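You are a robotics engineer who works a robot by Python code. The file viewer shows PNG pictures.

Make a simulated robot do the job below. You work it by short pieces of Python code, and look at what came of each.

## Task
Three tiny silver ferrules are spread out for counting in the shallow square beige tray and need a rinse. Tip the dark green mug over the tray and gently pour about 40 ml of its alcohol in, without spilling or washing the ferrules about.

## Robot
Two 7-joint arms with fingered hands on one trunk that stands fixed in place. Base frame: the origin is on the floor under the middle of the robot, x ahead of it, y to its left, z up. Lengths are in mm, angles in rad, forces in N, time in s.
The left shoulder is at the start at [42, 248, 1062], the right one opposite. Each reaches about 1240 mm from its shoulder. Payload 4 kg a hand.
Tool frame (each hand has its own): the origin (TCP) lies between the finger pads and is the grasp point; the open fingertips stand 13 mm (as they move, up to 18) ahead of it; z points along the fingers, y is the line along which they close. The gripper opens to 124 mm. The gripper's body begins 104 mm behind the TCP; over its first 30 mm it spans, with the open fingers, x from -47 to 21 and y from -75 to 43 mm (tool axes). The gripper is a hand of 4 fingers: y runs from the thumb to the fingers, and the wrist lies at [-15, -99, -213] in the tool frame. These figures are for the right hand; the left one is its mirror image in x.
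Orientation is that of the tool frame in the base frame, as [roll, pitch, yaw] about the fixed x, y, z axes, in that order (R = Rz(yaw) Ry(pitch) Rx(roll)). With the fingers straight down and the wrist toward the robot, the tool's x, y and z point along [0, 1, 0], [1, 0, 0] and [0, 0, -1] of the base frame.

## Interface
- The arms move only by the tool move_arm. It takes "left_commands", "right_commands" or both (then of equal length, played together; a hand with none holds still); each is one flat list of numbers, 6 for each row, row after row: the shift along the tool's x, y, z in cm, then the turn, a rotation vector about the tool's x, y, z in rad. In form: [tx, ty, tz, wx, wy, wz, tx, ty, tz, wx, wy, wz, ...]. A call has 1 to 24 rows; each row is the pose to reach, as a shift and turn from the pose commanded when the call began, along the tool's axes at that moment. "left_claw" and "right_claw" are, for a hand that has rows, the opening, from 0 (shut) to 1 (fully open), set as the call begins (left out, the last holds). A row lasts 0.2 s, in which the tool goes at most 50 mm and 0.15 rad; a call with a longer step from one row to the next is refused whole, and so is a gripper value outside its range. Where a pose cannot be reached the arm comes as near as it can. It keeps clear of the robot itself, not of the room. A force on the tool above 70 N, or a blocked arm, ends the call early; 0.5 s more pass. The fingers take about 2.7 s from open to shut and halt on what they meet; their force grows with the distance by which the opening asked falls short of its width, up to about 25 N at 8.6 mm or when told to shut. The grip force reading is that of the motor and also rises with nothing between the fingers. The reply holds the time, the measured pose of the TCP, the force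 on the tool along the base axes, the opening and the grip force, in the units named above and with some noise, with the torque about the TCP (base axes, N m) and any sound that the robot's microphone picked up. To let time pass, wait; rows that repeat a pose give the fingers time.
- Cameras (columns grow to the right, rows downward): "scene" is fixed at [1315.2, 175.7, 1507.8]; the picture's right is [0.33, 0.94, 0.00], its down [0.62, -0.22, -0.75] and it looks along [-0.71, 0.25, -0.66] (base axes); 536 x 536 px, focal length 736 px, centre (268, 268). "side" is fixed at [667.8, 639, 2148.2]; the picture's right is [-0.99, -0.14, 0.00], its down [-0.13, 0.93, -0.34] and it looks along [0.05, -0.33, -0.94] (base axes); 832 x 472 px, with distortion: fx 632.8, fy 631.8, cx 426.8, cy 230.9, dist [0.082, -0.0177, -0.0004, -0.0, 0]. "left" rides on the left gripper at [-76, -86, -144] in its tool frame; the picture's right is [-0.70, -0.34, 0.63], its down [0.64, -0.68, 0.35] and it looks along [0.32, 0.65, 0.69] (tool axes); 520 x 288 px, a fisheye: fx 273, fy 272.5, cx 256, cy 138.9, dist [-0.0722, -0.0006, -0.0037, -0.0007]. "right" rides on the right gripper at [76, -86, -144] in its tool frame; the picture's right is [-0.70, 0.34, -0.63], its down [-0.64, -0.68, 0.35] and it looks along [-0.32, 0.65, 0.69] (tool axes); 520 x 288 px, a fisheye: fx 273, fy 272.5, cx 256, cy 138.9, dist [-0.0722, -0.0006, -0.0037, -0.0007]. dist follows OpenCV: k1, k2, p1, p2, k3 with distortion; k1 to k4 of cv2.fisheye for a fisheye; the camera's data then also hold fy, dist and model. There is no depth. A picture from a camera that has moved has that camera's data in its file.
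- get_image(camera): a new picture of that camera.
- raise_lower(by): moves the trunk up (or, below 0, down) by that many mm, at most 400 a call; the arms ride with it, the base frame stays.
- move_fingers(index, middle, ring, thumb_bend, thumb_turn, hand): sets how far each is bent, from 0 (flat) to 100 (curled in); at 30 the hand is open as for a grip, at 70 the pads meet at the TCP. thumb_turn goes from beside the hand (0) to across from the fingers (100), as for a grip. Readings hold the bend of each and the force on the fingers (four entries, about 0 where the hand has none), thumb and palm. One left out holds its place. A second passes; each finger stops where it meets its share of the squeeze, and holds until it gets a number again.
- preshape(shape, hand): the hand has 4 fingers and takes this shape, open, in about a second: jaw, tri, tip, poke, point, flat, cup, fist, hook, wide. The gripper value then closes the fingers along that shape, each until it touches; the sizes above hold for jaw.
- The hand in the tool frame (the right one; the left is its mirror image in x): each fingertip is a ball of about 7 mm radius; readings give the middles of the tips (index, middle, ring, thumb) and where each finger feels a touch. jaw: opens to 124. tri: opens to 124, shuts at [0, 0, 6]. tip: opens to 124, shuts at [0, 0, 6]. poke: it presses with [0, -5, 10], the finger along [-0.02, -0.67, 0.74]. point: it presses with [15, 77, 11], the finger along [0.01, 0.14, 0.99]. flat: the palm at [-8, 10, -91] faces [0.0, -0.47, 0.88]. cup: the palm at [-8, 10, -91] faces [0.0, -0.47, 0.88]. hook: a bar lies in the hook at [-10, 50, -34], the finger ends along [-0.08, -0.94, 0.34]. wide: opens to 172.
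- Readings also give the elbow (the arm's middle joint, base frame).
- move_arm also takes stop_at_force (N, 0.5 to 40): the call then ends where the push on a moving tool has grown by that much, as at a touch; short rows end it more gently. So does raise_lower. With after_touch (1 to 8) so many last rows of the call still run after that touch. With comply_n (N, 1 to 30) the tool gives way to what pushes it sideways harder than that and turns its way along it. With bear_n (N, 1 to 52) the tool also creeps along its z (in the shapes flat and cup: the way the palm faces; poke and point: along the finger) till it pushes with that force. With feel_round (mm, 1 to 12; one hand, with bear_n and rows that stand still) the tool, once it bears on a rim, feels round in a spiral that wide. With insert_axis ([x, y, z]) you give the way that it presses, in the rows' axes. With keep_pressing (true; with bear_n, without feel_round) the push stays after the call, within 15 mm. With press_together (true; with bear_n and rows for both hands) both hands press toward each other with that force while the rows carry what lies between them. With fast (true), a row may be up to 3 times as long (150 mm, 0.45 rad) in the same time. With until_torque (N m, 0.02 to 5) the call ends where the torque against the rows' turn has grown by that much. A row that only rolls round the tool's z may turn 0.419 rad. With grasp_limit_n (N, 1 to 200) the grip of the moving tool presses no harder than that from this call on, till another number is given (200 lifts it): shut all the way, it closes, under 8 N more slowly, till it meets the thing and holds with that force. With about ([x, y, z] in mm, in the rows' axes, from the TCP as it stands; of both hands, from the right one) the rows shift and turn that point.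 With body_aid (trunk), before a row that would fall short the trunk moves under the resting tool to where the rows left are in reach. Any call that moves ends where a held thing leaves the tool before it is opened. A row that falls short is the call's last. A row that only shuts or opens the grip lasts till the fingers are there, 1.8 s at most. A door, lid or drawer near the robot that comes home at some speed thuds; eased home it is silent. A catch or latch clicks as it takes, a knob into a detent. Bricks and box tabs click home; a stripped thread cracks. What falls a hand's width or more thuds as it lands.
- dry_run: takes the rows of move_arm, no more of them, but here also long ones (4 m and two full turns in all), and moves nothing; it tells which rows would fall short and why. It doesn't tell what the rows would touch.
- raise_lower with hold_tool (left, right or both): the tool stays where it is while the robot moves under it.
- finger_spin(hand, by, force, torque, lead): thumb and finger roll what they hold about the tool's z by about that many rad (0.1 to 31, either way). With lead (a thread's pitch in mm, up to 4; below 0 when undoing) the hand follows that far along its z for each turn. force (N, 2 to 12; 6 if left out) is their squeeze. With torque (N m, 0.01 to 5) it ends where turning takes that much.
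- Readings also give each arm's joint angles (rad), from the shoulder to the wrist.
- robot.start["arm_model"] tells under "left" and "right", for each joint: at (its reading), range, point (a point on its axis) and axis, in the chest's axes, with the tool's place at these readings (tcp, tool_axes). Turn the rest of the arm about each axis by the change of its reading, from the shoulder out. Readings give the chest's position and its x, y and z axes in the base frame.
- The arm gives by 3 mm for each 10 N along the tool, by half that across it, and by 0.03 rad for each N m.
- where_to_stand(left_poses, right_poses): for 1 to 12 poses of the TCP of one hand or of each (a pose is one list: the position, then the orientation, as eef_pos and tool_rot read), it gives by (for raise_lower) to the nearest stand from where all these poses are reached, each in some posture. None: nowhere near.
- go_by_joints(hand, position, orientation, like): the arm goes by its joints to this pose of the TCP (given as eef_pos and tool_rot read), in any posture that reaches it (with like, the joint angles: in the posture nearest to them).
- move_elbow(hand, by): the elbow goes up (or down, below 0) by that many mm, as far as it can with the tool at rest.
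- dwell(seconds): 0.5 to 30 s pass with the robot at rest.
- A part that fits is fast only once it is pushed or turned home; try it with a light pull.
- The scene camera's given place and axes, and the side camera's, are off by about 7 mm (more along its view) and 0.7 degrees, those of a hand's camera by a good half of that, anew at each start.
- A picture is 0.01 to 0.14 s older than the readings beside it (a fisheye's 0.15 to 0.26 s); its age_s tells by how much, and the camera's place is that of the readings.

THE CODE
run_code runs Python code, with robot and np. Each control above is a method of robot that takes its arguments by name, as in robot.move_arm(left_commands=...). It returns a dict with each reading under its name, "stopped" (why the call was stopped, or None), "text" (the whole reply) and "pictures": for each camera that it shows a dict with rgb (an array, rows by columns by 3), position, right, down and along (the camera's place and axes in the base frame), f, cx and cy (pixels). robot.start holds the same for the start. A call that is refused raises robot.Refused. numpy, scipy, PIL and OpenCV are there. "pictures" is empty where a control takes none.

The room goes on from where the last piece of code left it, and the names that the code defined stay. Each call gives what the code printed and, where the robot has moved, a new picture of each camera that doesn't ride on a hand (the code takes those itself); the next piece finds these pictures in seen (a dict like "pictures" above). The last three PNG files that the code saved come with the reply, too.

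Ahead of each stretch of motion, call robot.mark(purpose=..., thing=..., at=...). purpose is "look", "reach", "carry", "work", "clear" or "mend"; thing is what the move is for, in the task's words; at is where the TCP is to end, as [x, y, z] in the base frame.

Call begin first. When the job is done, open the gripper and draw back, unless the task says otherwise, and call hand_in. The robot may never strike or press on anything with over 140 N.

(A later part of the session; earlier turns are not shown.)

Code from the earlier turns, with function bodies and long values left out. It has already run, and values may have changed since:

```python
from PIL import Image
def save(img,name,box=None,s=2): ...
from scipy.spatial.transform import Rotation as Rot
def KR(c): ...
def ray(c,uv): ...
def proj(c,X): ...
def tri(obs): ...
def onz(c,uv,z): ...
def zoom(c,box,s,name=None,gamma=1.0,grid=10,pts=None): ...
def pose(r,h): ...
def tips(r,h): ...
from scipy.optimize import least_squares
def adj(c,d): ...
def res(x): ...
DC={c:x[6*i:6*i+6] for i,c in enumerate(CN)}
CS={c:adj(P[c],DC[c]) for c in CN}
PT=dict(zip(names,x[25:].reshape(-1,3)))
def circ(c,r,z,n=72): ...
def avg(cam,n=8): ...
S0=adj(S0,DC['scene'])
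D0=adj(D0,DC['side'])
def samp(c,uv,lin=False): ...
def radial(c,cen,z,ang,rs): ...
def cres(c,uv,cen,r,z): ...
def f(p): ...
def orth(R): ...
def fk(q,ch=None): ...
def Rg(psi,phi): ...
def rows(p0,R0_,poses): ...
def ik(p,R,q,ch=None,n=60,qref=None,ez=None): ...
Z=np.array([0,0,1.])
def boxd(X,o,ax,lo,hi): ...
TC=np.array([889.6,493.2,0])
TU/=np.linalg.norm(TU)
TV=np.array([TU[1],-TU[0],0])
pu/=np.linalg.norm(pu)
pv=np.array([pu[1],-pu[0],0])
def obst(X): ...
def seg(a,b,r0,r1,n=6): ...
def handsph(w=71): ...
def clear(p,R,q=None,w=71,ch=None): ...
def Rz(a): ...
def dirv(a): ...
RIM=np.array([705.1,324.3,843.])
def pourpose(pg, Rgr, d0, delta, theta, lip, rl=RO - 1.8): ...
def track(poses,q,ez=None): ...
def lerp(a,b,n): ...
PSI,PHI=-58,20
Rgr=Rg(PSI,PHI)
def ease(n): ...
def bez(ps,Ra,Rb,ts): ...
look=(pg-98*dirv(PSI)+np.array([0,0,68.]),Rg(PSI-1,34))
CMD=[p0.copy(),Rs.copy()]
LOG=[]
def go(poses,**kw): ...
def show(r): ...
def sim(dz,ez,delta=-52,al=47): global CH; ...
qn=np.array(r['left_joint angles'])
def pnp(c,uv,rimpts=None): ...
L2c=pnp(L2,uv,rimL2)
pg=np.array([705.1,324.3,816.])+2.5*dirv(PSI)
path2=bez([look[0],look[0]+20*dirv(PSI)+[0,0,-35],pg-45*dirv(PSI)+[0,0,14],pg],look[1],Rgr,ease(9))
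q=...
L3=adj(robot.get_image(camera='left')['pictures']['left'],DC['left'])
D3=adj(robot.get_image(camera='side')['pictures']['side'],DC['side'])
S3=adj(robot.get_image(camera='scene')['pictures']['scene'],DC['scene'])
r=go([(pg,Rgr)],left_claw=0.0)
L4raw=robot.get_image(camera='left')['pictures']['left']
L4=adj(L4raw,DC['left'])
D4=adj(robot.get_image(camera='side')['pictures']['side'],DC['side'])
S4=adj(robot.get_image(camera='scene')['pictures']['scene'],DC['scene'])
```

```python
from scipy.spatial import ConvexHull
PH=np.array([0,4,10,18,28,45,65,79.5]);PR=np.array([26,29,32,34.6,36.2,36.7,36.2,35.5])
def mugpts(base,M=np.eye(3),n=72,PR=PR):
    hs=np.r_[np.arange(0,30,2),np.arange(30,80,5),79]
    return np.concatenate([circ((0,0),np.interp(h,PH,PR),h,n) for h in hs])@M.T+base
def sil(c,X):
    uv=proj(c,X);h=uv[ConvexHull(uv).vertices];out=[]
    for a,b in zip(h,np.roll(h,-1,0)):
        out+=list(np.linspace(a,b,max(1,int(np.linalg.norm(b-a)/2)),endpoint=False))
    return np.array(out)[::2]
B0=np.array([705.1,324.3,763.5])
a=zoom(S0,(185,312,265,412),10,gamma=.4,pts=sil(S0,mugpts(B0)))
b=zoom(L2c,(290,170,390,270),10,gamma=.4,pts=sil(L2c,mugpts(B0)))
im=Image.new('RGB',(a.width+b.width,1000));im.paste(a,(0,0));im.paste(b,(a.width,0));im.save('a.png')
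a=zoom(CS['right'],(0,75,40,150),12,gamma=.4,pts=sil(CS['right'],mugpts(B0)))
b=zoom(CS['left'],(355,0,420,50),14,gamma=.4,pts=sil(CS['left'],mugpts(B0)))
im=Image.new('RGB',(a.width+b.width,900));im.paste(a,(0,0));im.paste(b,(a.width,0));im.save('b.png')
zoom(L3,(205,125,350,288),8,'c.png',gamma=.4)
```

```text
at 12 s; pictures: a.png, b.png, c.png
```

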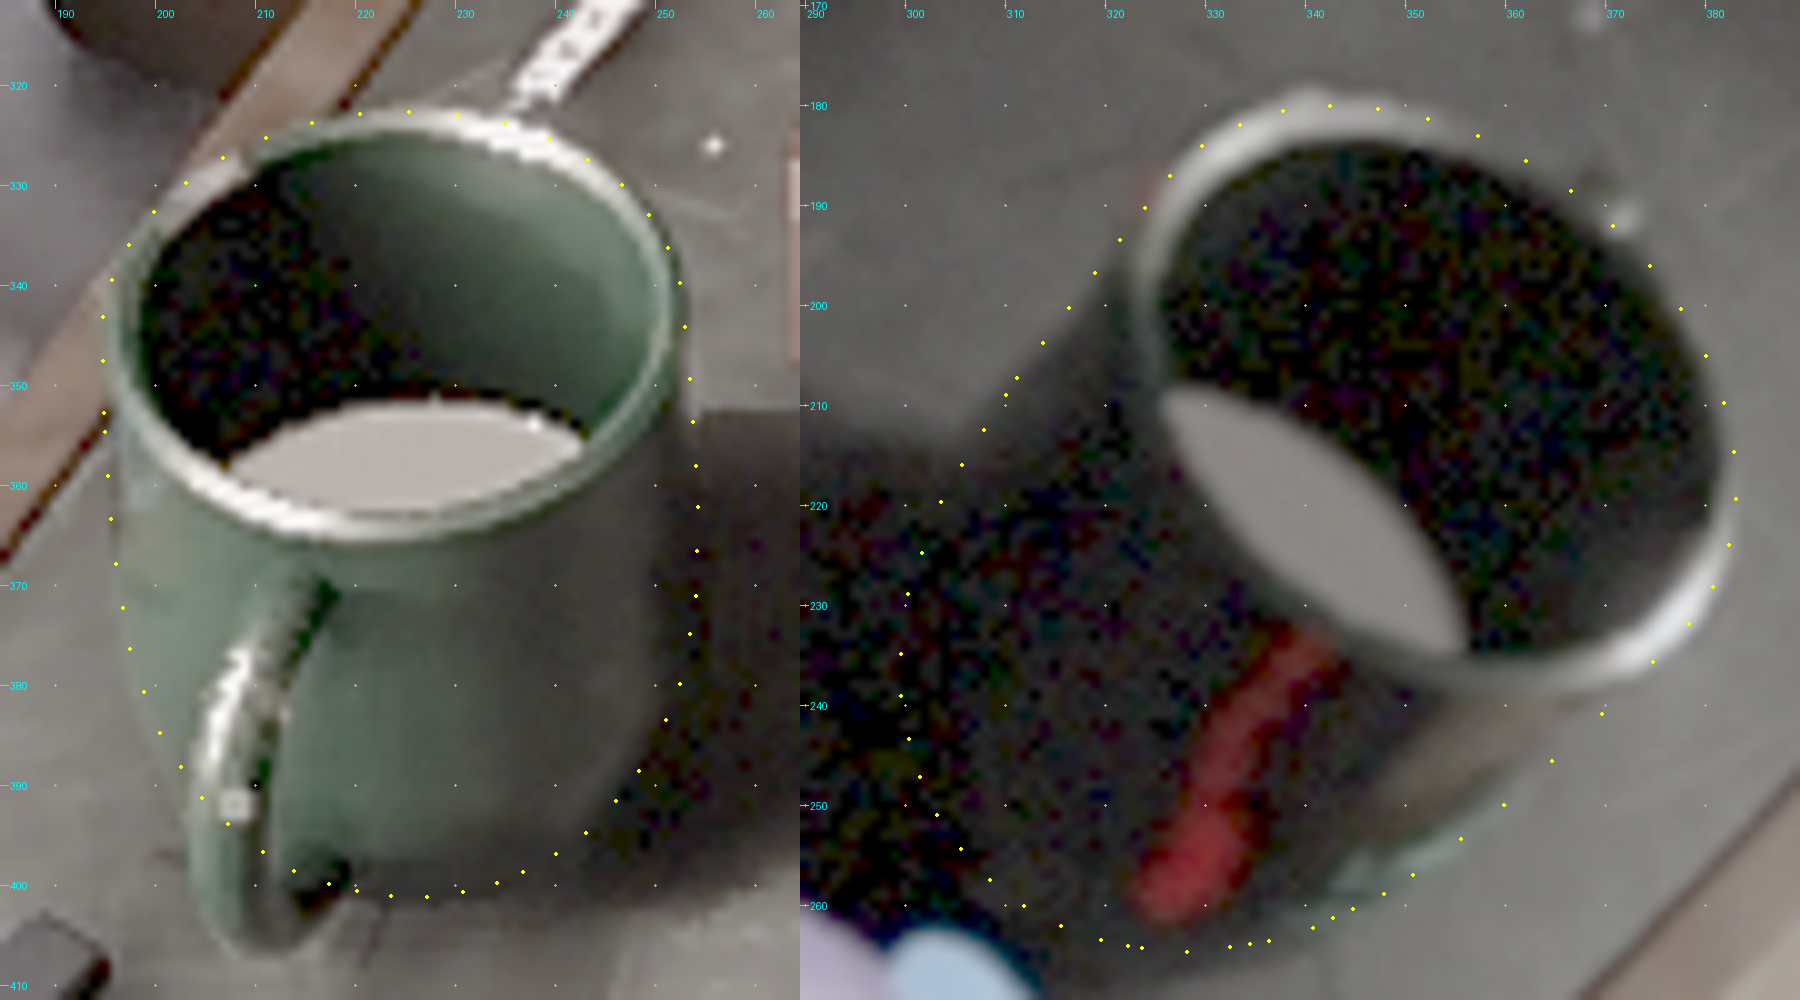

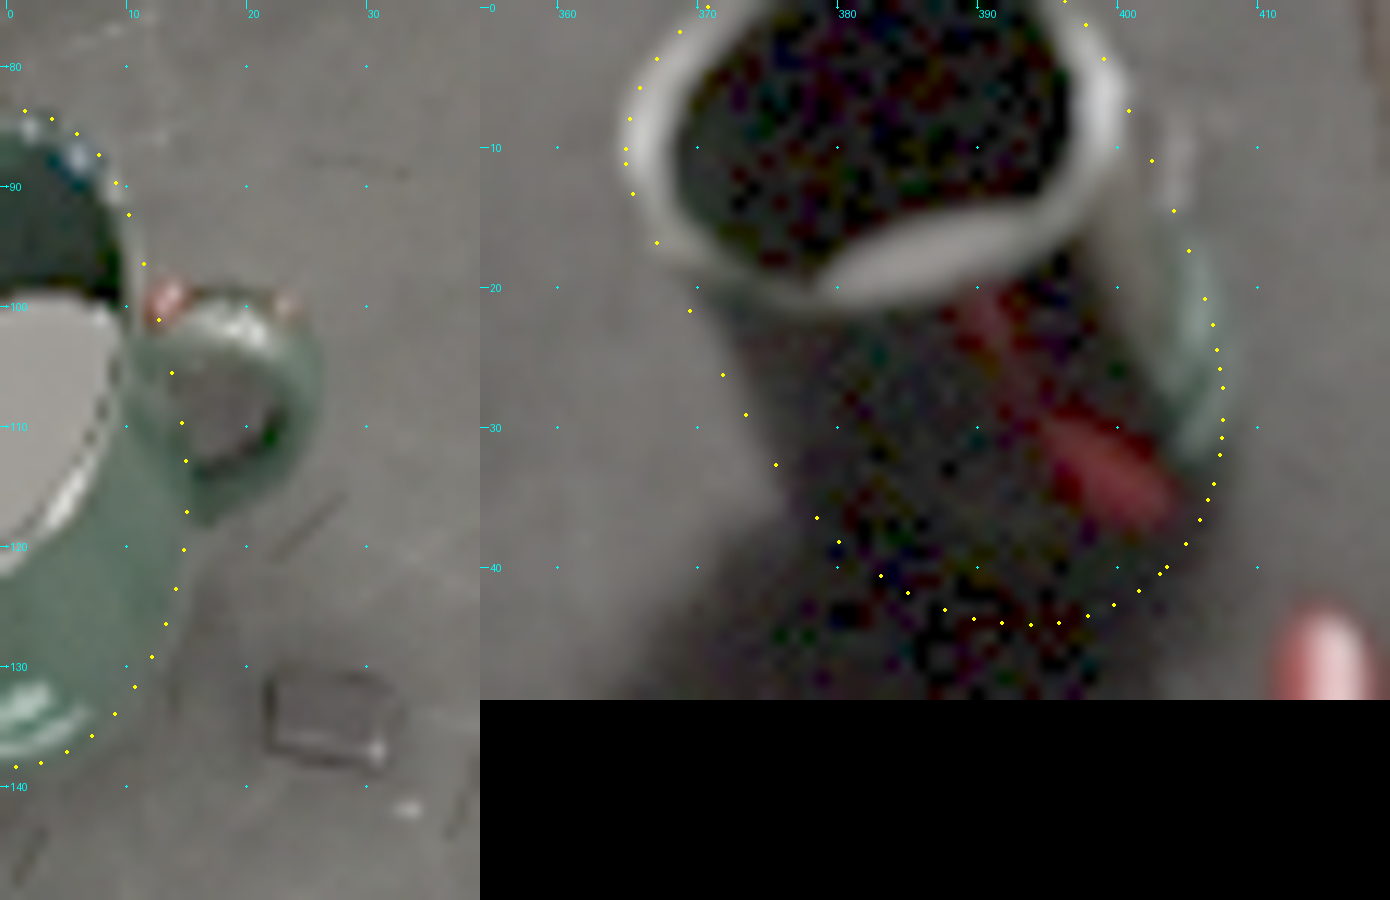

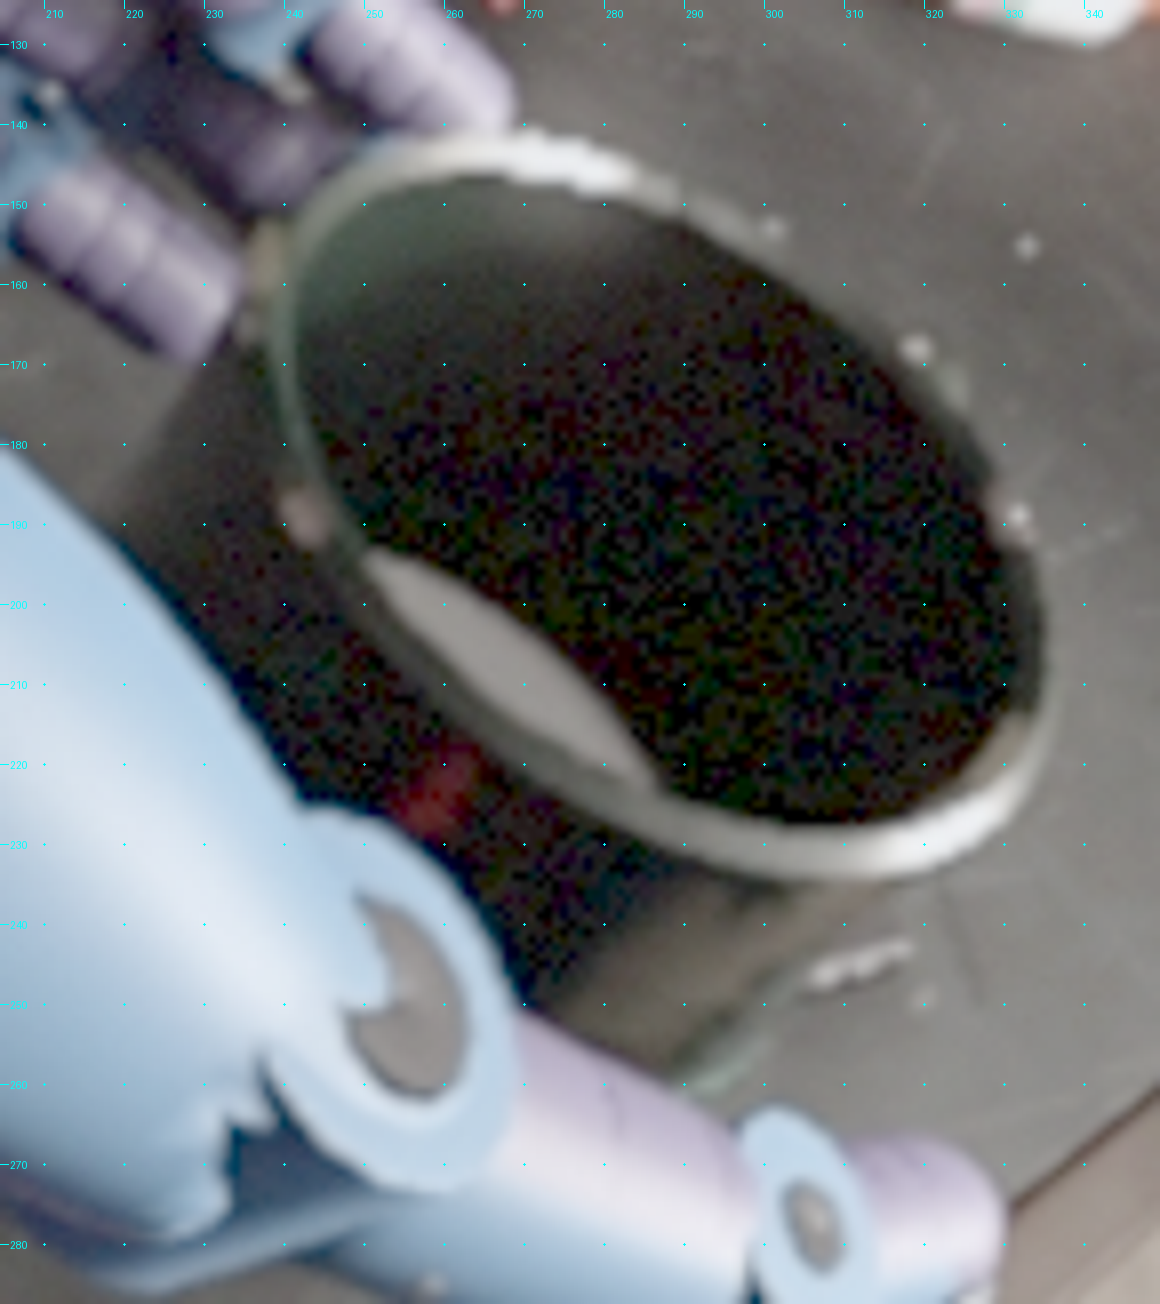

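```python
def basis(n):
    n=n/np.linalg.norm(n);a=np.cross([0,1.,0],n);a/=np.linalg.norm(a);return a,np.cross(n,a),n
def circ3(c,n,r,k=72):
    a,b,n=basis(n);t=np.linspace(0,2*np.pi,k,endpoint=False);return c+r*(np.outer(np.cos(t),a)+np.outer(np.sin(t),b))
def onplane(cam,uv,c,n):
    o,d=ray(cam,uv);return o+d*((c-o)@n)/(d@n)
def fitcirc(obs,c0,n0,r,fixn=False,fixr=True):
    a,b,n0=basis(n0)
    def un(p): n=n0+a*p[3]+b*p[4];return p[:3],n/np.linalg.norm(n),(r if fixr else p[5])
    def f(p):
        c,n,rr=un(p);out=[]
        for cam,uvs,dr in obs:
            C=proj(cam,circ3(c,n,rr+dr,360))
            for uv in uvs:
                k=np.argmin(np.linalg.norm(C-uv,axis=1));t=C[(k+1)%360]-C[k-1];t/=np.linalg.norm(t);d=uv-C[k];out.append(t[0]*d[1]-t[1]*d[0])
        return np.r_[out,p[3:5]*(1000 if fixn else 1),(p[5]-r)*.1]
    s=least_squares(f,np.r_[c0,0,0,r],loss='soft_l1',f_scale=.5,x_scale=[1,1,1,.02,.02,1],diff_step=None);c,n,rr=un(s.x);return c,n,rr,np.std(s.fun)
def ridge(cam,c,n,r,k=72,w=4.5):
    # middle of the rim's bright band, along the radius
    a,b,n=basis(n);out=[];rs=np.arange(r-w,r+w,.1)
    for t in np.linspace(0,2*np.pi,k,endpoint=False):
        uv=proj(cam,c+np.outer(rs,a*np.cos(t)+b*np.sin(t)));v=samp(cam,uv);i=np.argmax(v)
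        if 8<i<len(rs)-8 and v[i]-max(v[:4].mean(),v[-4:].mean())>9:
            wv=np.maximum(v-(v[i]+max(v[:4].mean(),v[-4:].mean()))/2,0);out.append((uv*wv[:,None]).sum(0)/wv.sum())
    return np.array(out)
res_={}
for nm,cam,c0 in (('L3',L3,RIM+[-2,-2,-2]),('L4',L4,RIM+[1,0,0])):
    c,n=c0,Z
    for it in range(4):
        e=ridge(cam,c,n,33.9);c,n,rr,sd=fitcirc([(cam,e,0)],c,n,33.9,fixn=it<1)
    print(nm,len(e),c,n,sd);res_[nm]=(c,n,e)
for nm,cams,c0 in (('0',(S0,D0),RIM),('3',(S3,D3),RIM),('4',(S4,D4),RIM+[4.5,1,0])):
    c,n=c0,Z
    for it in range(3):
        es=[ridge(cam,c,n,33.9) for cam in cams];c,n,rr,sd=fitcirc([(cam,e,0) for cam,e in zip(cams,es)],c,n,33.9,fixn=it<1,fixr=False)
    print(nm,[len(e) for e in es],c,n,rr,sd);res_[nm]=(c,n,es)
a=zoom(L3,(225,125,345,245),7,gamma=.5,pts=res_['L3'][2]);b=zoom(L4,(225,125,345,245),7,gamma=.5,pts=res_['L4'][2])
im=Image.new('RGB',(a.width+b.width,a.height));im.paste(a,(0,0));im.paste(b,(a.width,0));im.save('a.png')
print(L3['position'],L4['position'],L3['along'],L4['along'])
```

```text
L3 46 [703.827 322.151 840.272] [-0.005  0.009  1.   ] 1.2032641838705393
L4 51 [707.748 324.112 842.916] [ 0.037 -0.015  0.999] 1.0558643692431096
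0 [65, 32] [704.62  323.586 843.225] [-0.034 -0.013  0.999] 33.95831193694328 0.4603971879549593
3 [61, 29] [703.863 323.377 842.678] [-0.056 -0.022  0.998] 34.2852965513099 0.5672459209670264
4 [53, 29] [709.945 324.589 843.677] [0.01  0.025 1.   ] 34.24141010471851 0.5531330448288705
[581.443 371.143 934.683] [580.141 371.247 935.982] [ 0.838 -0.117 -0.533] [ 0.838 -0.116 -0.533]
at 12 s; pictures: a.png
```

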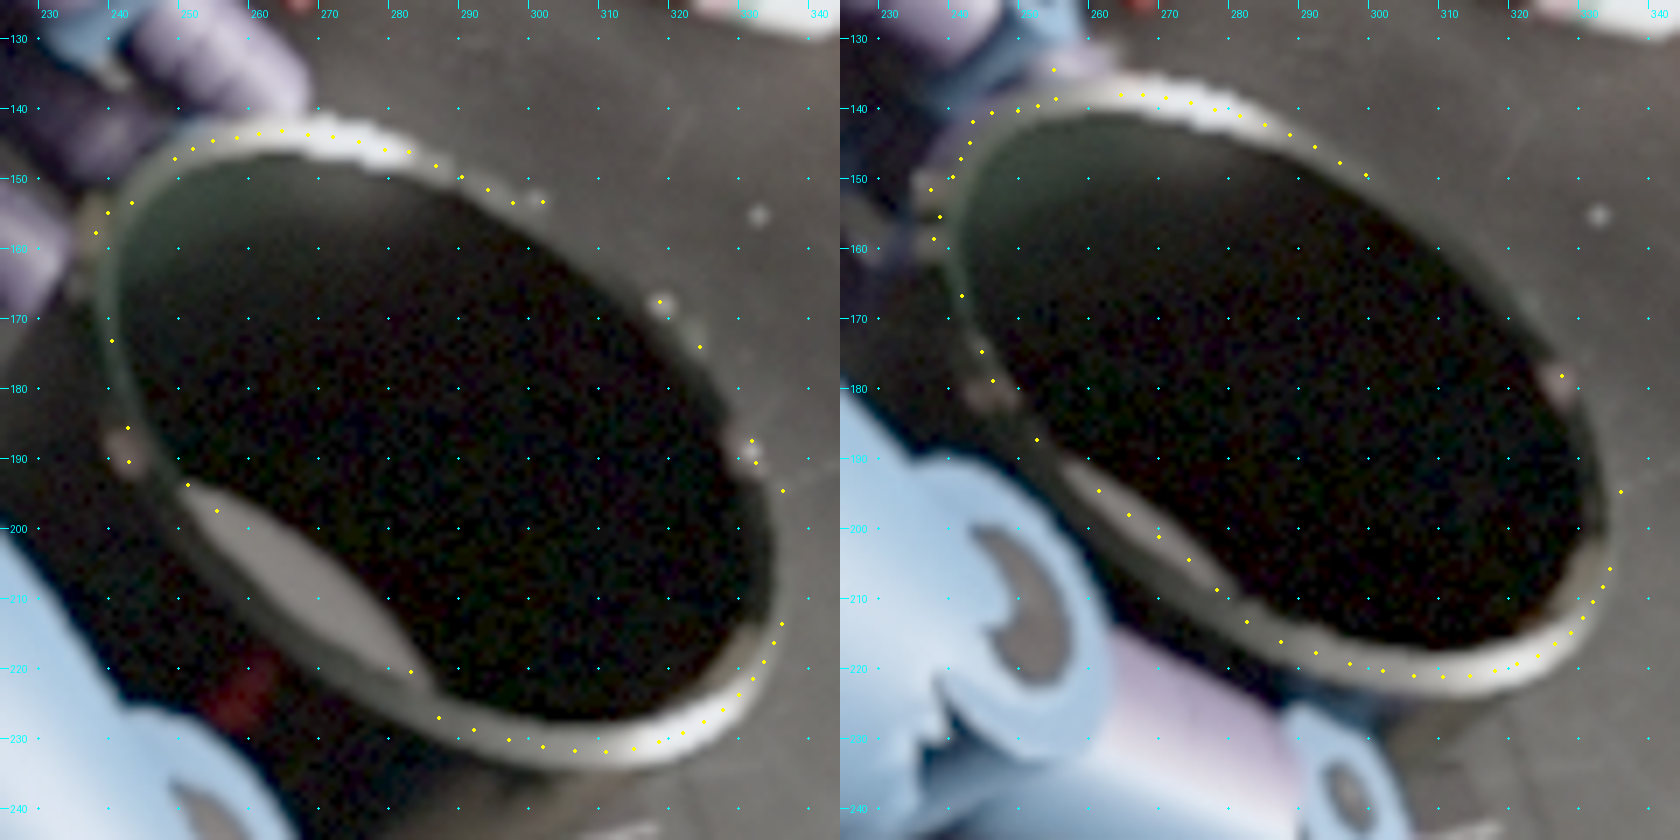

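```python
OFF=np.array([0,-.6,2.2])   # true TCP minus my commanded TCP
MR=np.array([710.0,325.2,843.6]);MN=np.array([.033,0,1.]);MN/=np.linalg.norm(MN)
mc_t=Rgr.T@(MR-(pg+OFF));mn_t=Rgr.T@MN
print(mc_t,mn_t)
def mugframe(al):
    d=Rgr.T@dirv(PSI-al);d-=mn_t*(d@mn_t);d/=np.linalg.norm(d);return np.c_[d,np.cross(mn_t,d),mn_t]   # columns in the tool frame
def ppose(al,delta,th,lip,rl=34.):
    F=mugframe(al);W=Rz(delta)@Rot.from_euler('y',th,degrees=True).as_matrix();R=W@F.T
    return np.array(lip)-R@(mc_t+rl*F[:,0])-OFF,R
F0=mugframe(0)
MP=mugpts(np.array([0,0,-79.5]),n=48,PR=np.array([28,30.5,33,35.3,36.5,36.3,35.6,35.6]))
t=np.linspace(-np.pi/2,np.pi/2,12);hd=dirv(20)
HP=np.array([hd*(36+24*np.cos(a))+Z*(-40+24*np.sin(a)) for a in t])
MUG=np.r_[np.c_[MP@F0.T+mc_t,np.zeros(len(MP))],np.c_[HP@F0.T+mc_t,np.full(12,5.5)]]
def handsph(w=None):
    S=[]
    for x,xk in ((-8,-10),(9,12),(25,33)):
        S+=[seg([x,45,5],[xk,63,-35],8,10,4),seg([xk,63,-35],[xk,30,-85],10,12,4)]
    S+=[seg([0,-47,6],[0,-39,-11],8,10,4),seg([0,-39,-11],[0,-33,-41],10,12,4),seg([0,-33,-41],[0,-22,-90],14,18,4)]
    S+=[seg([x,20,-95],[15+(x-13)*.6,-40,-150],20,24,4) for x in(-3,13,29)]
    S+=[seg([15,-45,-160],[15,-99,-213],36,46,4),seg([0,-65,-175],[-80,-95,-158],8,10,4),np.array([[-80,-96,-157,23]])]
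    return np.concatenate(S)
HS=handsph()
print('white',tri([(S0,(384.3,379.5)),(CS['left'],(305.5,62.5)),(L3,(107,75))]))
def obst2(X):
    o=obst(X);o['plat']=o['plat']+2.5;o['white']=boxd(X,np.array([806,505,0.]),[pu,pv,Z],[-14,-14,780],[14,14,801]);return o
def clr(p,R):
    out={}
    for nm,S in (('h',HS),('m',MUG)):
        X=p+OFF+S[:,:3]@R.T
        for k,v in obst2(X).items(): out[nm+k]=round(float((v-S[:,3]).min()))
    return {k:v for k,v in out.items() if v<45}
# inner volume against tilt
IH=np.array([4.5,6,10,18,28,45,65,79.5]);IR=np.array([22,26,29,31.7,33,32.8,32.2,32.2])
def vol(th,lipdrop=0,IR=IR,IH=IH):
    h=np.arange(IH[0],79.5,.1)+.05;r=np.interp(h,IH,IR);t=np.radians(th)
    x0=IR[-1]-((79.5-h)*np.cos(t)-lipdrop)/np.sin(t);c=np.clip(x0/r,-1,1)
    return (r*r*(np.arccos(c)-c*np.sqrt(1-c*c))).sum()*.1/1000
def vlev(hl):
    h=np.arange(IH[0],hl,.1)+.05;return (np.pi*np.interp(h,IH,IR)**2).sum()*.1/1000
print('level vols',[(h,round(vlev(h),1)) for h in (26,27.7,29,31)])
print([(th,round(vol(th),1)) for th in range(54,80,2)])
LC=TC+1*TU+4.5*TV
for al in (47,40,33):
  for delta in (-42,-52,-62):
    out=[]
    for th in (55,60,66,74):
        for z in np.arange(815,860):
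            c=clr(*ppose(al,delta,th,LC+[0,0,z]-4*dirv(delta)))
            if min(v for k,v in c.items() if 'lamp' not in k)>=5:break
        out.append((th,int(z),c.get('hlamp'),min(c,key=c.get)))
    print(al,delta,out)
```

```text
[-23.466   4.95   -9.792] [-0.945  0.028 -0.325]
white (array([786.9, 506. , 793.1]), [1.0, 1.1, 1.7])
level vols [(26, np.float64(61.5)), (27.7, np.float64(67.3)), (29, np.float64(71.7)), (31, np.float64(78.5))]
[(54, np.float64(97.3)), (56, np.float64(89.0)), (58, np.float64(81.0)), (60, np.float64(73.2)), (62, np.float64(65.7)), (64, np.float64(58.5)), (66, np.float64(51.6)), (68, np.float64(45.1)), (70, np.float64(38.9)), (72, np.float64(33.0)), (74, np.float64(27.5)), (76, np.float64(22.4)), (78, np.float64(17.6))]
47 -42 [(55, 846, 40, 'mtray'), (60, 841, 40, 'mtray'), (66, 839, 39, 'htray'), (74, 838, 36, 'htray')]
47 -52 [(55, 847, 35, 'mtray'), (60, 843, 35, 'htray'), (66, 842, 33, 'htray'), (74, 839, 33, 'htray')]
47 -62 [(55, 848, 31, 'mtray'), (60, 845, 30, 'htray'), (66, 842, 30, 'htray'), (74, 839, 30, 'htray')]
40 -42 [(55, 846, 23, 'mtray'), (60, 841, 23, 'mtray'), (66, 837, 22, 'htray'), (74, 834, 21, 'htray')]
40 -52 [(55, 847, 18, 'mtray'), (60, 842, 19, 'mtray'), (66, 839, 17, 'htray'), (74, 835, 18, 'htray')]
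40 -62 [(55, 848, 12, 'mtray'), (60, 843, 14, 'mtray'), (66, 839, 15, 'htray'), (74, 835, 16, 'htray')]
33 -42 [(55, 847, 6, 'mtray'), (60, 843, 4, 'hlamp'), (66, 836, 5, 'hlamp'), (74, 831, 5, 'hlamp')]
33 -52 [(55, 847, 0, 'hlamp'), (60, 842, 1, 'hlamp'), (66, 835, 4, 'hlamp'), (74, 831, 4, 'hlamp')]
33 -62 [(55, 848, -7, 'hlamp'), (60, 843, -6, 'hlamp'), (66, 837, -4, 'hlamp'), (74, 831, -1, 'hlamp')]
at 12 s; pictures: none, as the robot has not moved
```

```python
def obst2(X):
    o=obst(X);o['plat']=o['plat']+2.5;o['white']=boxd(X,np.array([787,506,0.]),[pu,pv,Z],[-14,-14,780],[14,14,801]);return o
AL,DE=43,-44
LIP=TC+8*TU+3*TV
pre=ppose(AL,DE,48,LIP+[0,0,857]);print(pre[0],clr(*pre))
F=mugframe(AL)
def sm(t): t=np.clip(t,0,1);return t*t*(3-2*t)
W0=Rgr@F
def carry(s):
    ps=np.array([pg,pg+[0,0,75],pre[0]-115*TV+25*TU+[0,0,8],pre[0]])
    Q=ps
    while len(Q)>1:Q=Q[:-1]*(1-s)+Q[1:]*s
    d0=PSI-AL;W=Rz(d0+(DE-d0)*sm((s-.1)/.85))@Rot.from_euler('y',48*sm((s-.25)/.8)/sm(.75/.8),degrees=True).as_matrix()
    fix=Rot.from_matrix(Rz(d0).T@W0).as_rotvec()
    return Q[0],W@Rot.from_rotvec(fix*(1-sm(s*2))).as_matrix()@F.T
t=np.linspace(0,1,25)[1:];ss=.15*t+.85*sm(t)
path3=[carry(s) for s in ss]
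q=np.array(LOG[-1]['left_joint angles']);prev=(pg,Rgr)
for p,R in path3:
    q,e=ik(p,R,q);c=clear(p,R,q)
    print(p.round(),round(np.linalg.norm(p-prev[0])),round(Rot.from_matrix(R@prev[1].T).magnitude(),2),round(np.degrees(np.arccos((R@mn_t)[2]))),q.round(1),clr(p,R),c['fl'],c['fb']);prev=(p,R)
print(robot.dry_run(left_commands=rows(*CMD,path3))['text'])
```

```text
[856.245 527.026 859.973] {'hlamp': 27, 'hplat': 38, 'htray': 16, 'mbench': 33, 'mplat': 21, 'mtray': 9, 'mwhite': 31}
[706. 322. 818.] 2 0.0 2 [-0.   0.5 -0.   1.8  0.9 -0.5  0.9] {'hbench': 12, 'mbench': -9} 173 39
[707. 323. 822.] 4 0.0 2 [-0.   0.5 -0.   1.8  0.9 -0.5  0.9] {'hbench': 16, 'mbench': -5} 171 42
[707. 323. 828.] 5 0.0 2 [-0.   0.5 -0.   1.8  0.9 -0.5  0.9] {'hbench': 22, 'mbench': 0} 167 45
[708. 325. 834.] 6 0.0 2 [-0.   0.5 -0.   1.8  0.9 -0.5  0.9] {'hbench': 28, 'mbench': 6} 163 50
[709. 328. 840.] 7 0.0 2 [-0.   0.5  0.   1.8  0.9 -0.5  0.9] {'hbench': 34, 'mbench': 12} 158 53
[711. 333. 846.] 8 0.02 1 [-0.   0.5  0.   1.8  0.9 -0.5  0.9] {'hbench': 41, 'mbench': 19} 154 56
[714. 340. 852.] 9 0.03 1 [-0.   0.4  0.   1.8  0.8 -0.6  1. ] {'mbench': 25} 151 59
[718. 348. 858.] 11 0.05 1 [-0.   0.4  0.1  1.9  0.8 -0.6  1. ] {'mbench': 30} 151 62
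[723. 358. 862.] 12 0.07 1 [-0.   0.3  0.1  1.9  0.6 -0.6  1. ] {'mbench': 35} 152 67
[729. 370. 865.] 14 0.09 3 [ 0.   0.3  0.2  1.9  0.5 -0.6  1.1] {'mbench': 37} 154 73
[737. 384. 868.] 16 0.11 7 [ 0.   0.2  0.2  1.9  0.3 -0.7  1.1] {'mbench': 38} 156 80
[745. 399. 869.] 17 0.13 11 [ 0.1  0.1  0.2  1.9  0.2 -0.7  1.1] {'mbench': 39} 157 87
[755. 414. 870.] 18 0.13 16 [ 0.1  0.   0.3  1.9 -0.  -0.7  1.1] {'mbench': 38, 'mplat': 38, 'mwhite': 44} 156 93
[765. 430. 869.] 19 0.14 21 [ 0.1 -0.   0.3  1.9 -0.2 -0.7  1.1] {'mbench': 38, 'mplat': 30, 'mtray': 44, 'mwhite': 30} 152 97
[777. 446. 869.] 19 0.13 27 [ 0.2 -0.1  0.3  1.8 -0.4 -0.7  1.1] {'mbench': 37, 'mplat': 25, 'mtray': 27, 'mwhite': 22} 145 99
[788. 461. 868.] 19 0.12 31 [ 0.2 -0.1  0.4  1.8 -0.6 -0.7  1.1] {'mbench': 36, 'mplat': 24, 'mtray': 16, 'mwhite': 17} 135 100
[800. 474. 866.] 18 0.1 36 [ 0.3 -0.1  0.4  1.8 -0.7 -0.7  1.1] {'hlamp': 43, 'mbench': 36, 'mplat': 23, 'mtray': 16, 'mwhite': 12} 123 97
[811. 487. 865.] 17 0.08 40 [ 0.3 -0.2  0.4  1.7 -0.8 -0.8  1.1] {'hlamp': 41, 'mbench': 35, 'mplat': 23, 'mtray': 14, 'mwhite': 9} 110 93
[822. 498. 864.] 16 0.06 42 [ 0.4 -0.1  0.4  1.7 -0.9 -0.8  1.2] {'hlamp': 38, 'hplat': 43, 'htray': 34, 'mbench': 35, 'mplat': 22, 'mtray': 13, 'mwhite': 10} 98 89
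[832. 507. 862.] 14 0.04 45 [ 0.4 -0.1  0.4  1.6 -0.9 -0.8  1.2] {'hlamp': 38, 'hplat': 41, 'htray': 23, 'mbench': 34, 'mplat': 22, 'mtray': 12, 'mwhite': 13} 87 86
[841. 515. 861.] 12 0.03 46 [ 0.4 -0.1  0.4  1.6 -1.  -0.8  1.2] {'hlamp': 36, 'hplat': 40, 'htray': 18, 'hwhite': 44, 'mbench': 34, 'mplat': 22, 'mtray': 12, 'mwhite': 18} 78 82
[848. 521. 861.] 9 0.02 47 [ 0.4 -0.1  0.4  1.6 -1.  -0.8  1.2] {'hlamp': 31, 'hplat': 39, 'htray': 16, 'mbench': 34, 'mplat': 21, 'mtray': 11, 'mwhite': 24} 71 78
[853. 525. 860.] 7 0.01 48 [ 0.4 -0.1  0.4  1.5 -1.  -0.8  1.2] {'hlamp': 28, 'hplat': 38, 'htray': 16, 'mbench': 33, 'mplat': 21, 'mtray': 10, 'mwhite': 29} 66 76
[856. 527. 860.] 4 0.0 48 [ 0.4 -0.1  0.4  1.5 -1.  -0.8  1.2] {'hlamp': 27, 'hplat': 38, 'htray': 16, 'mbench': 33, 'mplat': 21, 'mtray': 9, 'mwhite': 31} 63 75
every row is in reach
left fingertips at the last pose, as now bent (base frame): [[874.0, 560.0, 886.0], [861.0, 569.0, 879.0], [846.0, 575.0, 875.0], [851.0, 489.0, 834.0]]
at 12 s; pictures: scene, side
```

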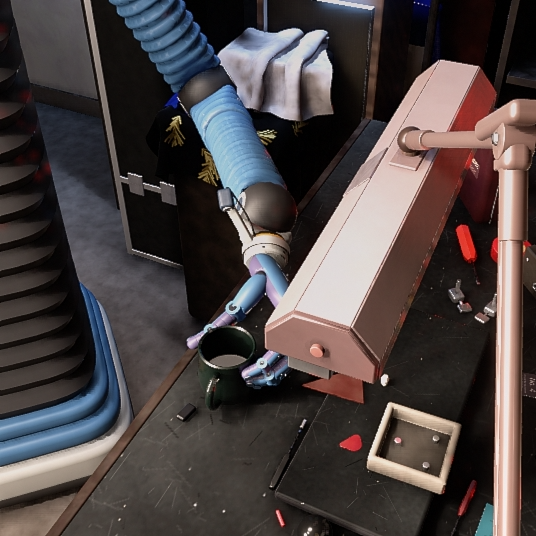

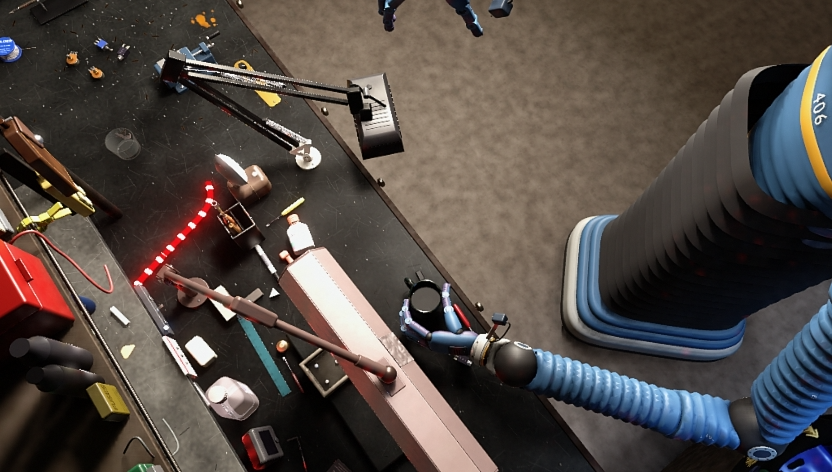

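```python
pre=ppose(AL,DE,48,LIP+[0,0,861])
def carry(s):
    ps=np.array([pg,pg+[0,0,80],pre[0]-115*TV+25*TU+[0,0,10],pre[0]])
    Q=ps
    while len(Q)>1:Q=Q[:-1]*(1-s)+Q[1:]*s
    d0=PSI-AL;W=Rz(d0+(DE-d0)*sm((s-.1)/.85))@Rot.from_euler('y',48*sm((s-.25)/.8)/sm(.75/.8),degrees=True).as_matrix()
    fix=Rot.from_matrix(Rz(d0).T@W0).as_rotvec()
    return Q[0],W@Rot.from_rotvec(fix*(1-sm(s*2))).as_matrix()@F.T
lift=[carry(.22*s) for s in ease(6)]
robot.mark(purpose='carry',thing='dark green mug',at=[float(v) for v in pre[0].round()])
r=go(lift)
L5raw=robot.get_image(camera='left')['pictures']['left'];L5=adj(L5raw,DC['left'])
a=zoom(L4,(225,125,345,245),7,gamma=.5,pts=res_['L4'][2]);b=zoom(L5,(225,125,345,245),7,gamma=.5,pts=res_['L4'][2])
im=Image.new('RGB',(a.width+b.width,a.height));im.paste(a,(0,0));im.paste(b,(a.width,0));im.save('a.png')
S5=adj(robot.get_image(camera='scene')['pictures']['scene'],DC['scene'])
def mugw(p,R): return p+OFF+R@mc_t,R@mn_t
c,n=mugw(*CMD)
zoom(S5,(180,270,300,400),9,'b.png',gamma=.5,pts=np.r_[proj(S5,circ3(c,n,33.9,36)),sil(S5,CMD[0]+OFF+MUG[:-12,:3]@CMD[1].T)])
```

```text
t 14.1 stopped None pos [714.7 340.3 858. ] err [0.5 0.5 2.8] [-0.22  0.1  -0.06]
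  left_tool_rot [3.118, 1.231, 2.16]
  left_ft_force [0.0, 0.8, -3.7]
  left_torque [-0.04, 0.0, 0.01]
  left_width 82.1
  left_gripper_force 24.9
  left_shape jaw
  left_bend [46.0, 45.0, 46.0, 42.0, 100.0]
  left_finger forces [14.4, 8.0, 4.1, 0.0, 25.3, 0.0]
  left_fingertips [[-7.5, 43.6, 5.7], [8.7, 44.9, 4.6], [26.1, 44.3, -0.7], [0.2, -45.9, 7.5]]
  left_touch [[-7.1, 39.7, 5.2], [10.3, 41.9, 4.1], [25.2, 41.5, 0.8], [-2.9, -28.3, -15.7]]
  left_joint angles [-0.01, 0.436, 0.056, 1.869, 0.819, -0.576, 0.991]
  left_elbow [41.9, 470.0, 818.9]
  trunk travel left (down, up) [-445.0, 33.0]
  chest position [-23.5, 2.7, 1286.4]
  chest axes [[1.0, 0.0, -0.0077], [0.0, 1.0, -0.0015], [0.0077, 0.0015, 1.0]]
at 14 s; pictures: scene, side, a.png, b.png
```

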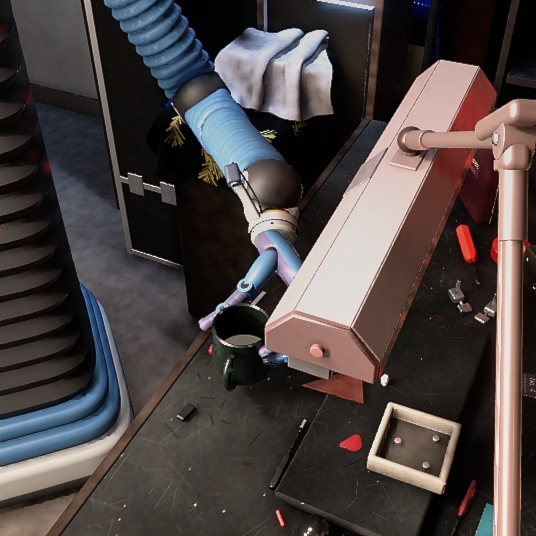

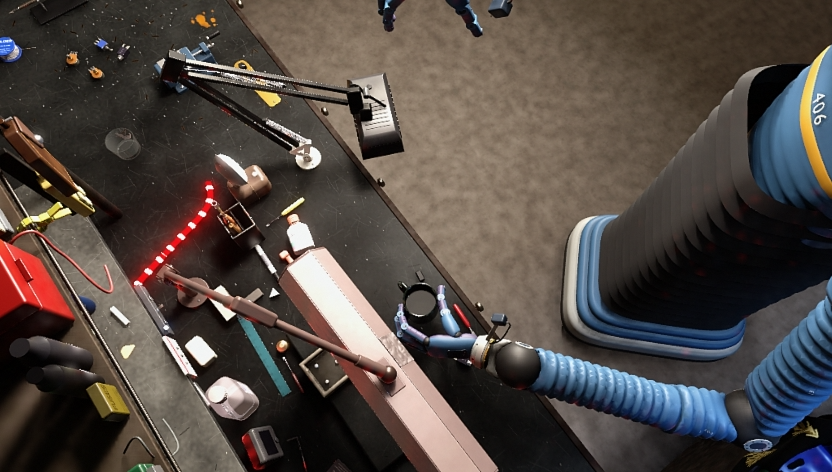

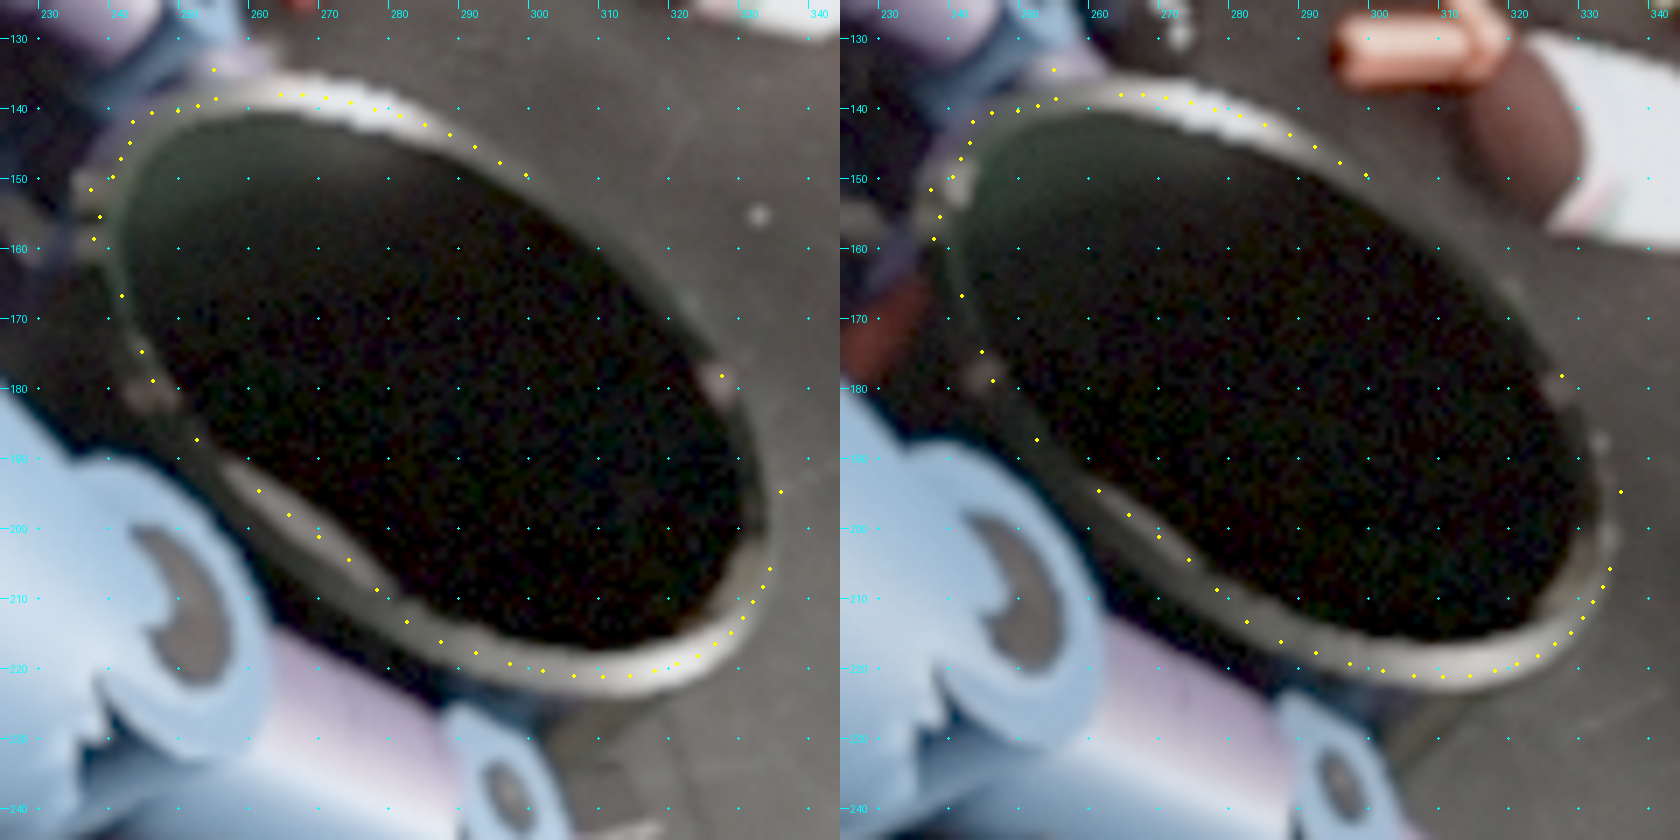

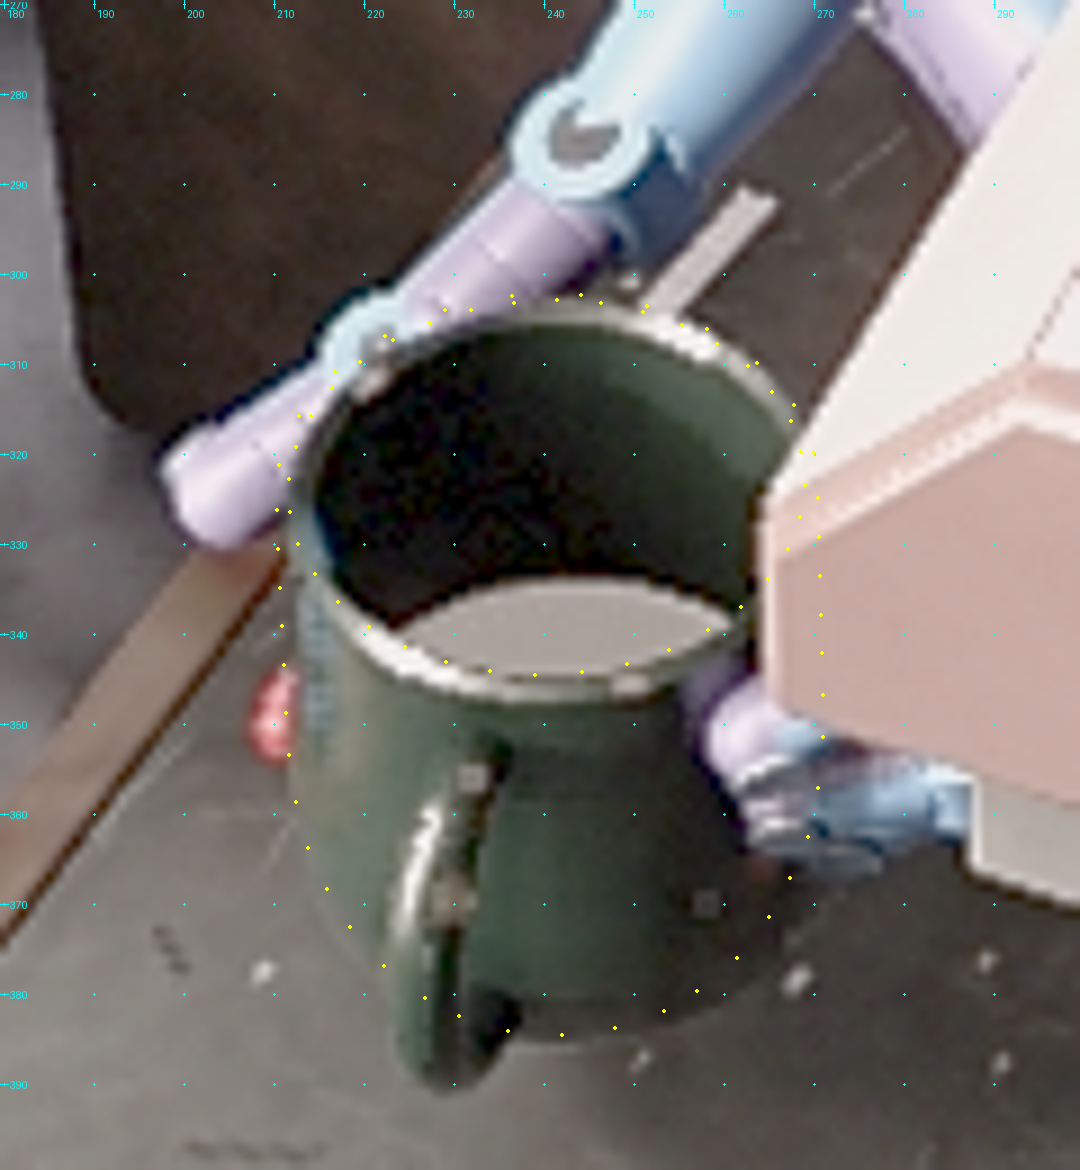

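```python
t=np.linspace(0,1,24)[1:];ss=.22+.78*(.15*t+.85*sm(t))
path3=[carry(s) for s in ss]
prev=tuple(CMD);mx=0;mn={}
for p,R in path3:
    mx=max(mx,Rot.from_matrix(R@prev[1].T).magnitude());prev=(p,R)
    for k,v in clr(p,R).items(): mn[k]=min(mn.get(k,99),v)
print(mx,mn)
assert mx<.15
robot.mark(purpose='carry',thing='dark green mug',at=[float(v) for v in pre[0].round()])
r=go(path3)
def pics():
    return [adj(robot.get_image(camera=k)['pictures'][k],DC[k]) for k in('left','scene','side')]
L6,S6,D6=pics()
c,n=mugw(*CMD)
zoom(L6,(0,0,520,288),3,'a.png',gamma=.6,grid=20,pts=proj(L6,np.r_[circ3(c,n,33.9,36),[PT[k] for k in('F1','F2','F3','A','B','C','D')]]))
zoom(S6,(345,320,485,505),7,'b.png',gamma=.6,pts=np.r_[proj(S6,circ3(c,n,33.9,36))])
zoom(D6,(285,330,375,420),11,'c.png',gamma=.6,pts=np.r_[proj(D6,circ3(c,n,33.9,36))])
```

```text
0.11119471899996064 {'mbench': 29, 'mplat': 25, 'mwhite': 14, 'mtray': 12, 'hlamp': 23, 'htray': 20, 'hplat': 42}
t 19.1 stopped None pos [857.1 526.7 866.3] err [ 0.9 -0.3  2.3] [-0.23 -0.26 -0.07]
  left_tool_rot [2.517, 0.464, 2.601]
  left_ft_force [0.4, -0.2, -3.5]
  left_torque [-0.08, -0.01, -0.02]
  left_width 80.7
  left_gripper_force 24.5
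  left_shape jaw
  left_bend [46.0, 46.0, 48.0, 42.0, 99.0]
  left_finger forces [13.1, 6.6, 2.9, 0.1, 23.0, 0.0]
  left_fingertips [[-6.9, 42.6, 4.7], [10.2, 43.9, 4.5], [25.0, 41.9, -0.2], [0.2, -47.5, 6.5]]
  left_touch [[-6.6, 38.6, 5.2], [9.2, 39.7, 5.9], [24.6, 38.4, 1.4], [-3.0, -28.6, -14.7]]
  left_joint angles [0.375, 0.25, -0.009, 1.557, -0.778, -1.077, 1.47]
  left_elbow [226.7, 377.8, 833.7]
  trunk travel left (down, up) [-445.0, 33.0]
  chest position [-23.0, 2.1, 1289.2]
  chest axes [[1.0, 0.0, -0.0086], [0.0, 1.0, -0.001], [0.0086, 0.001, 1.0]]
at 20 s; pictures: scene, side, a.png, b.png, c.png
```

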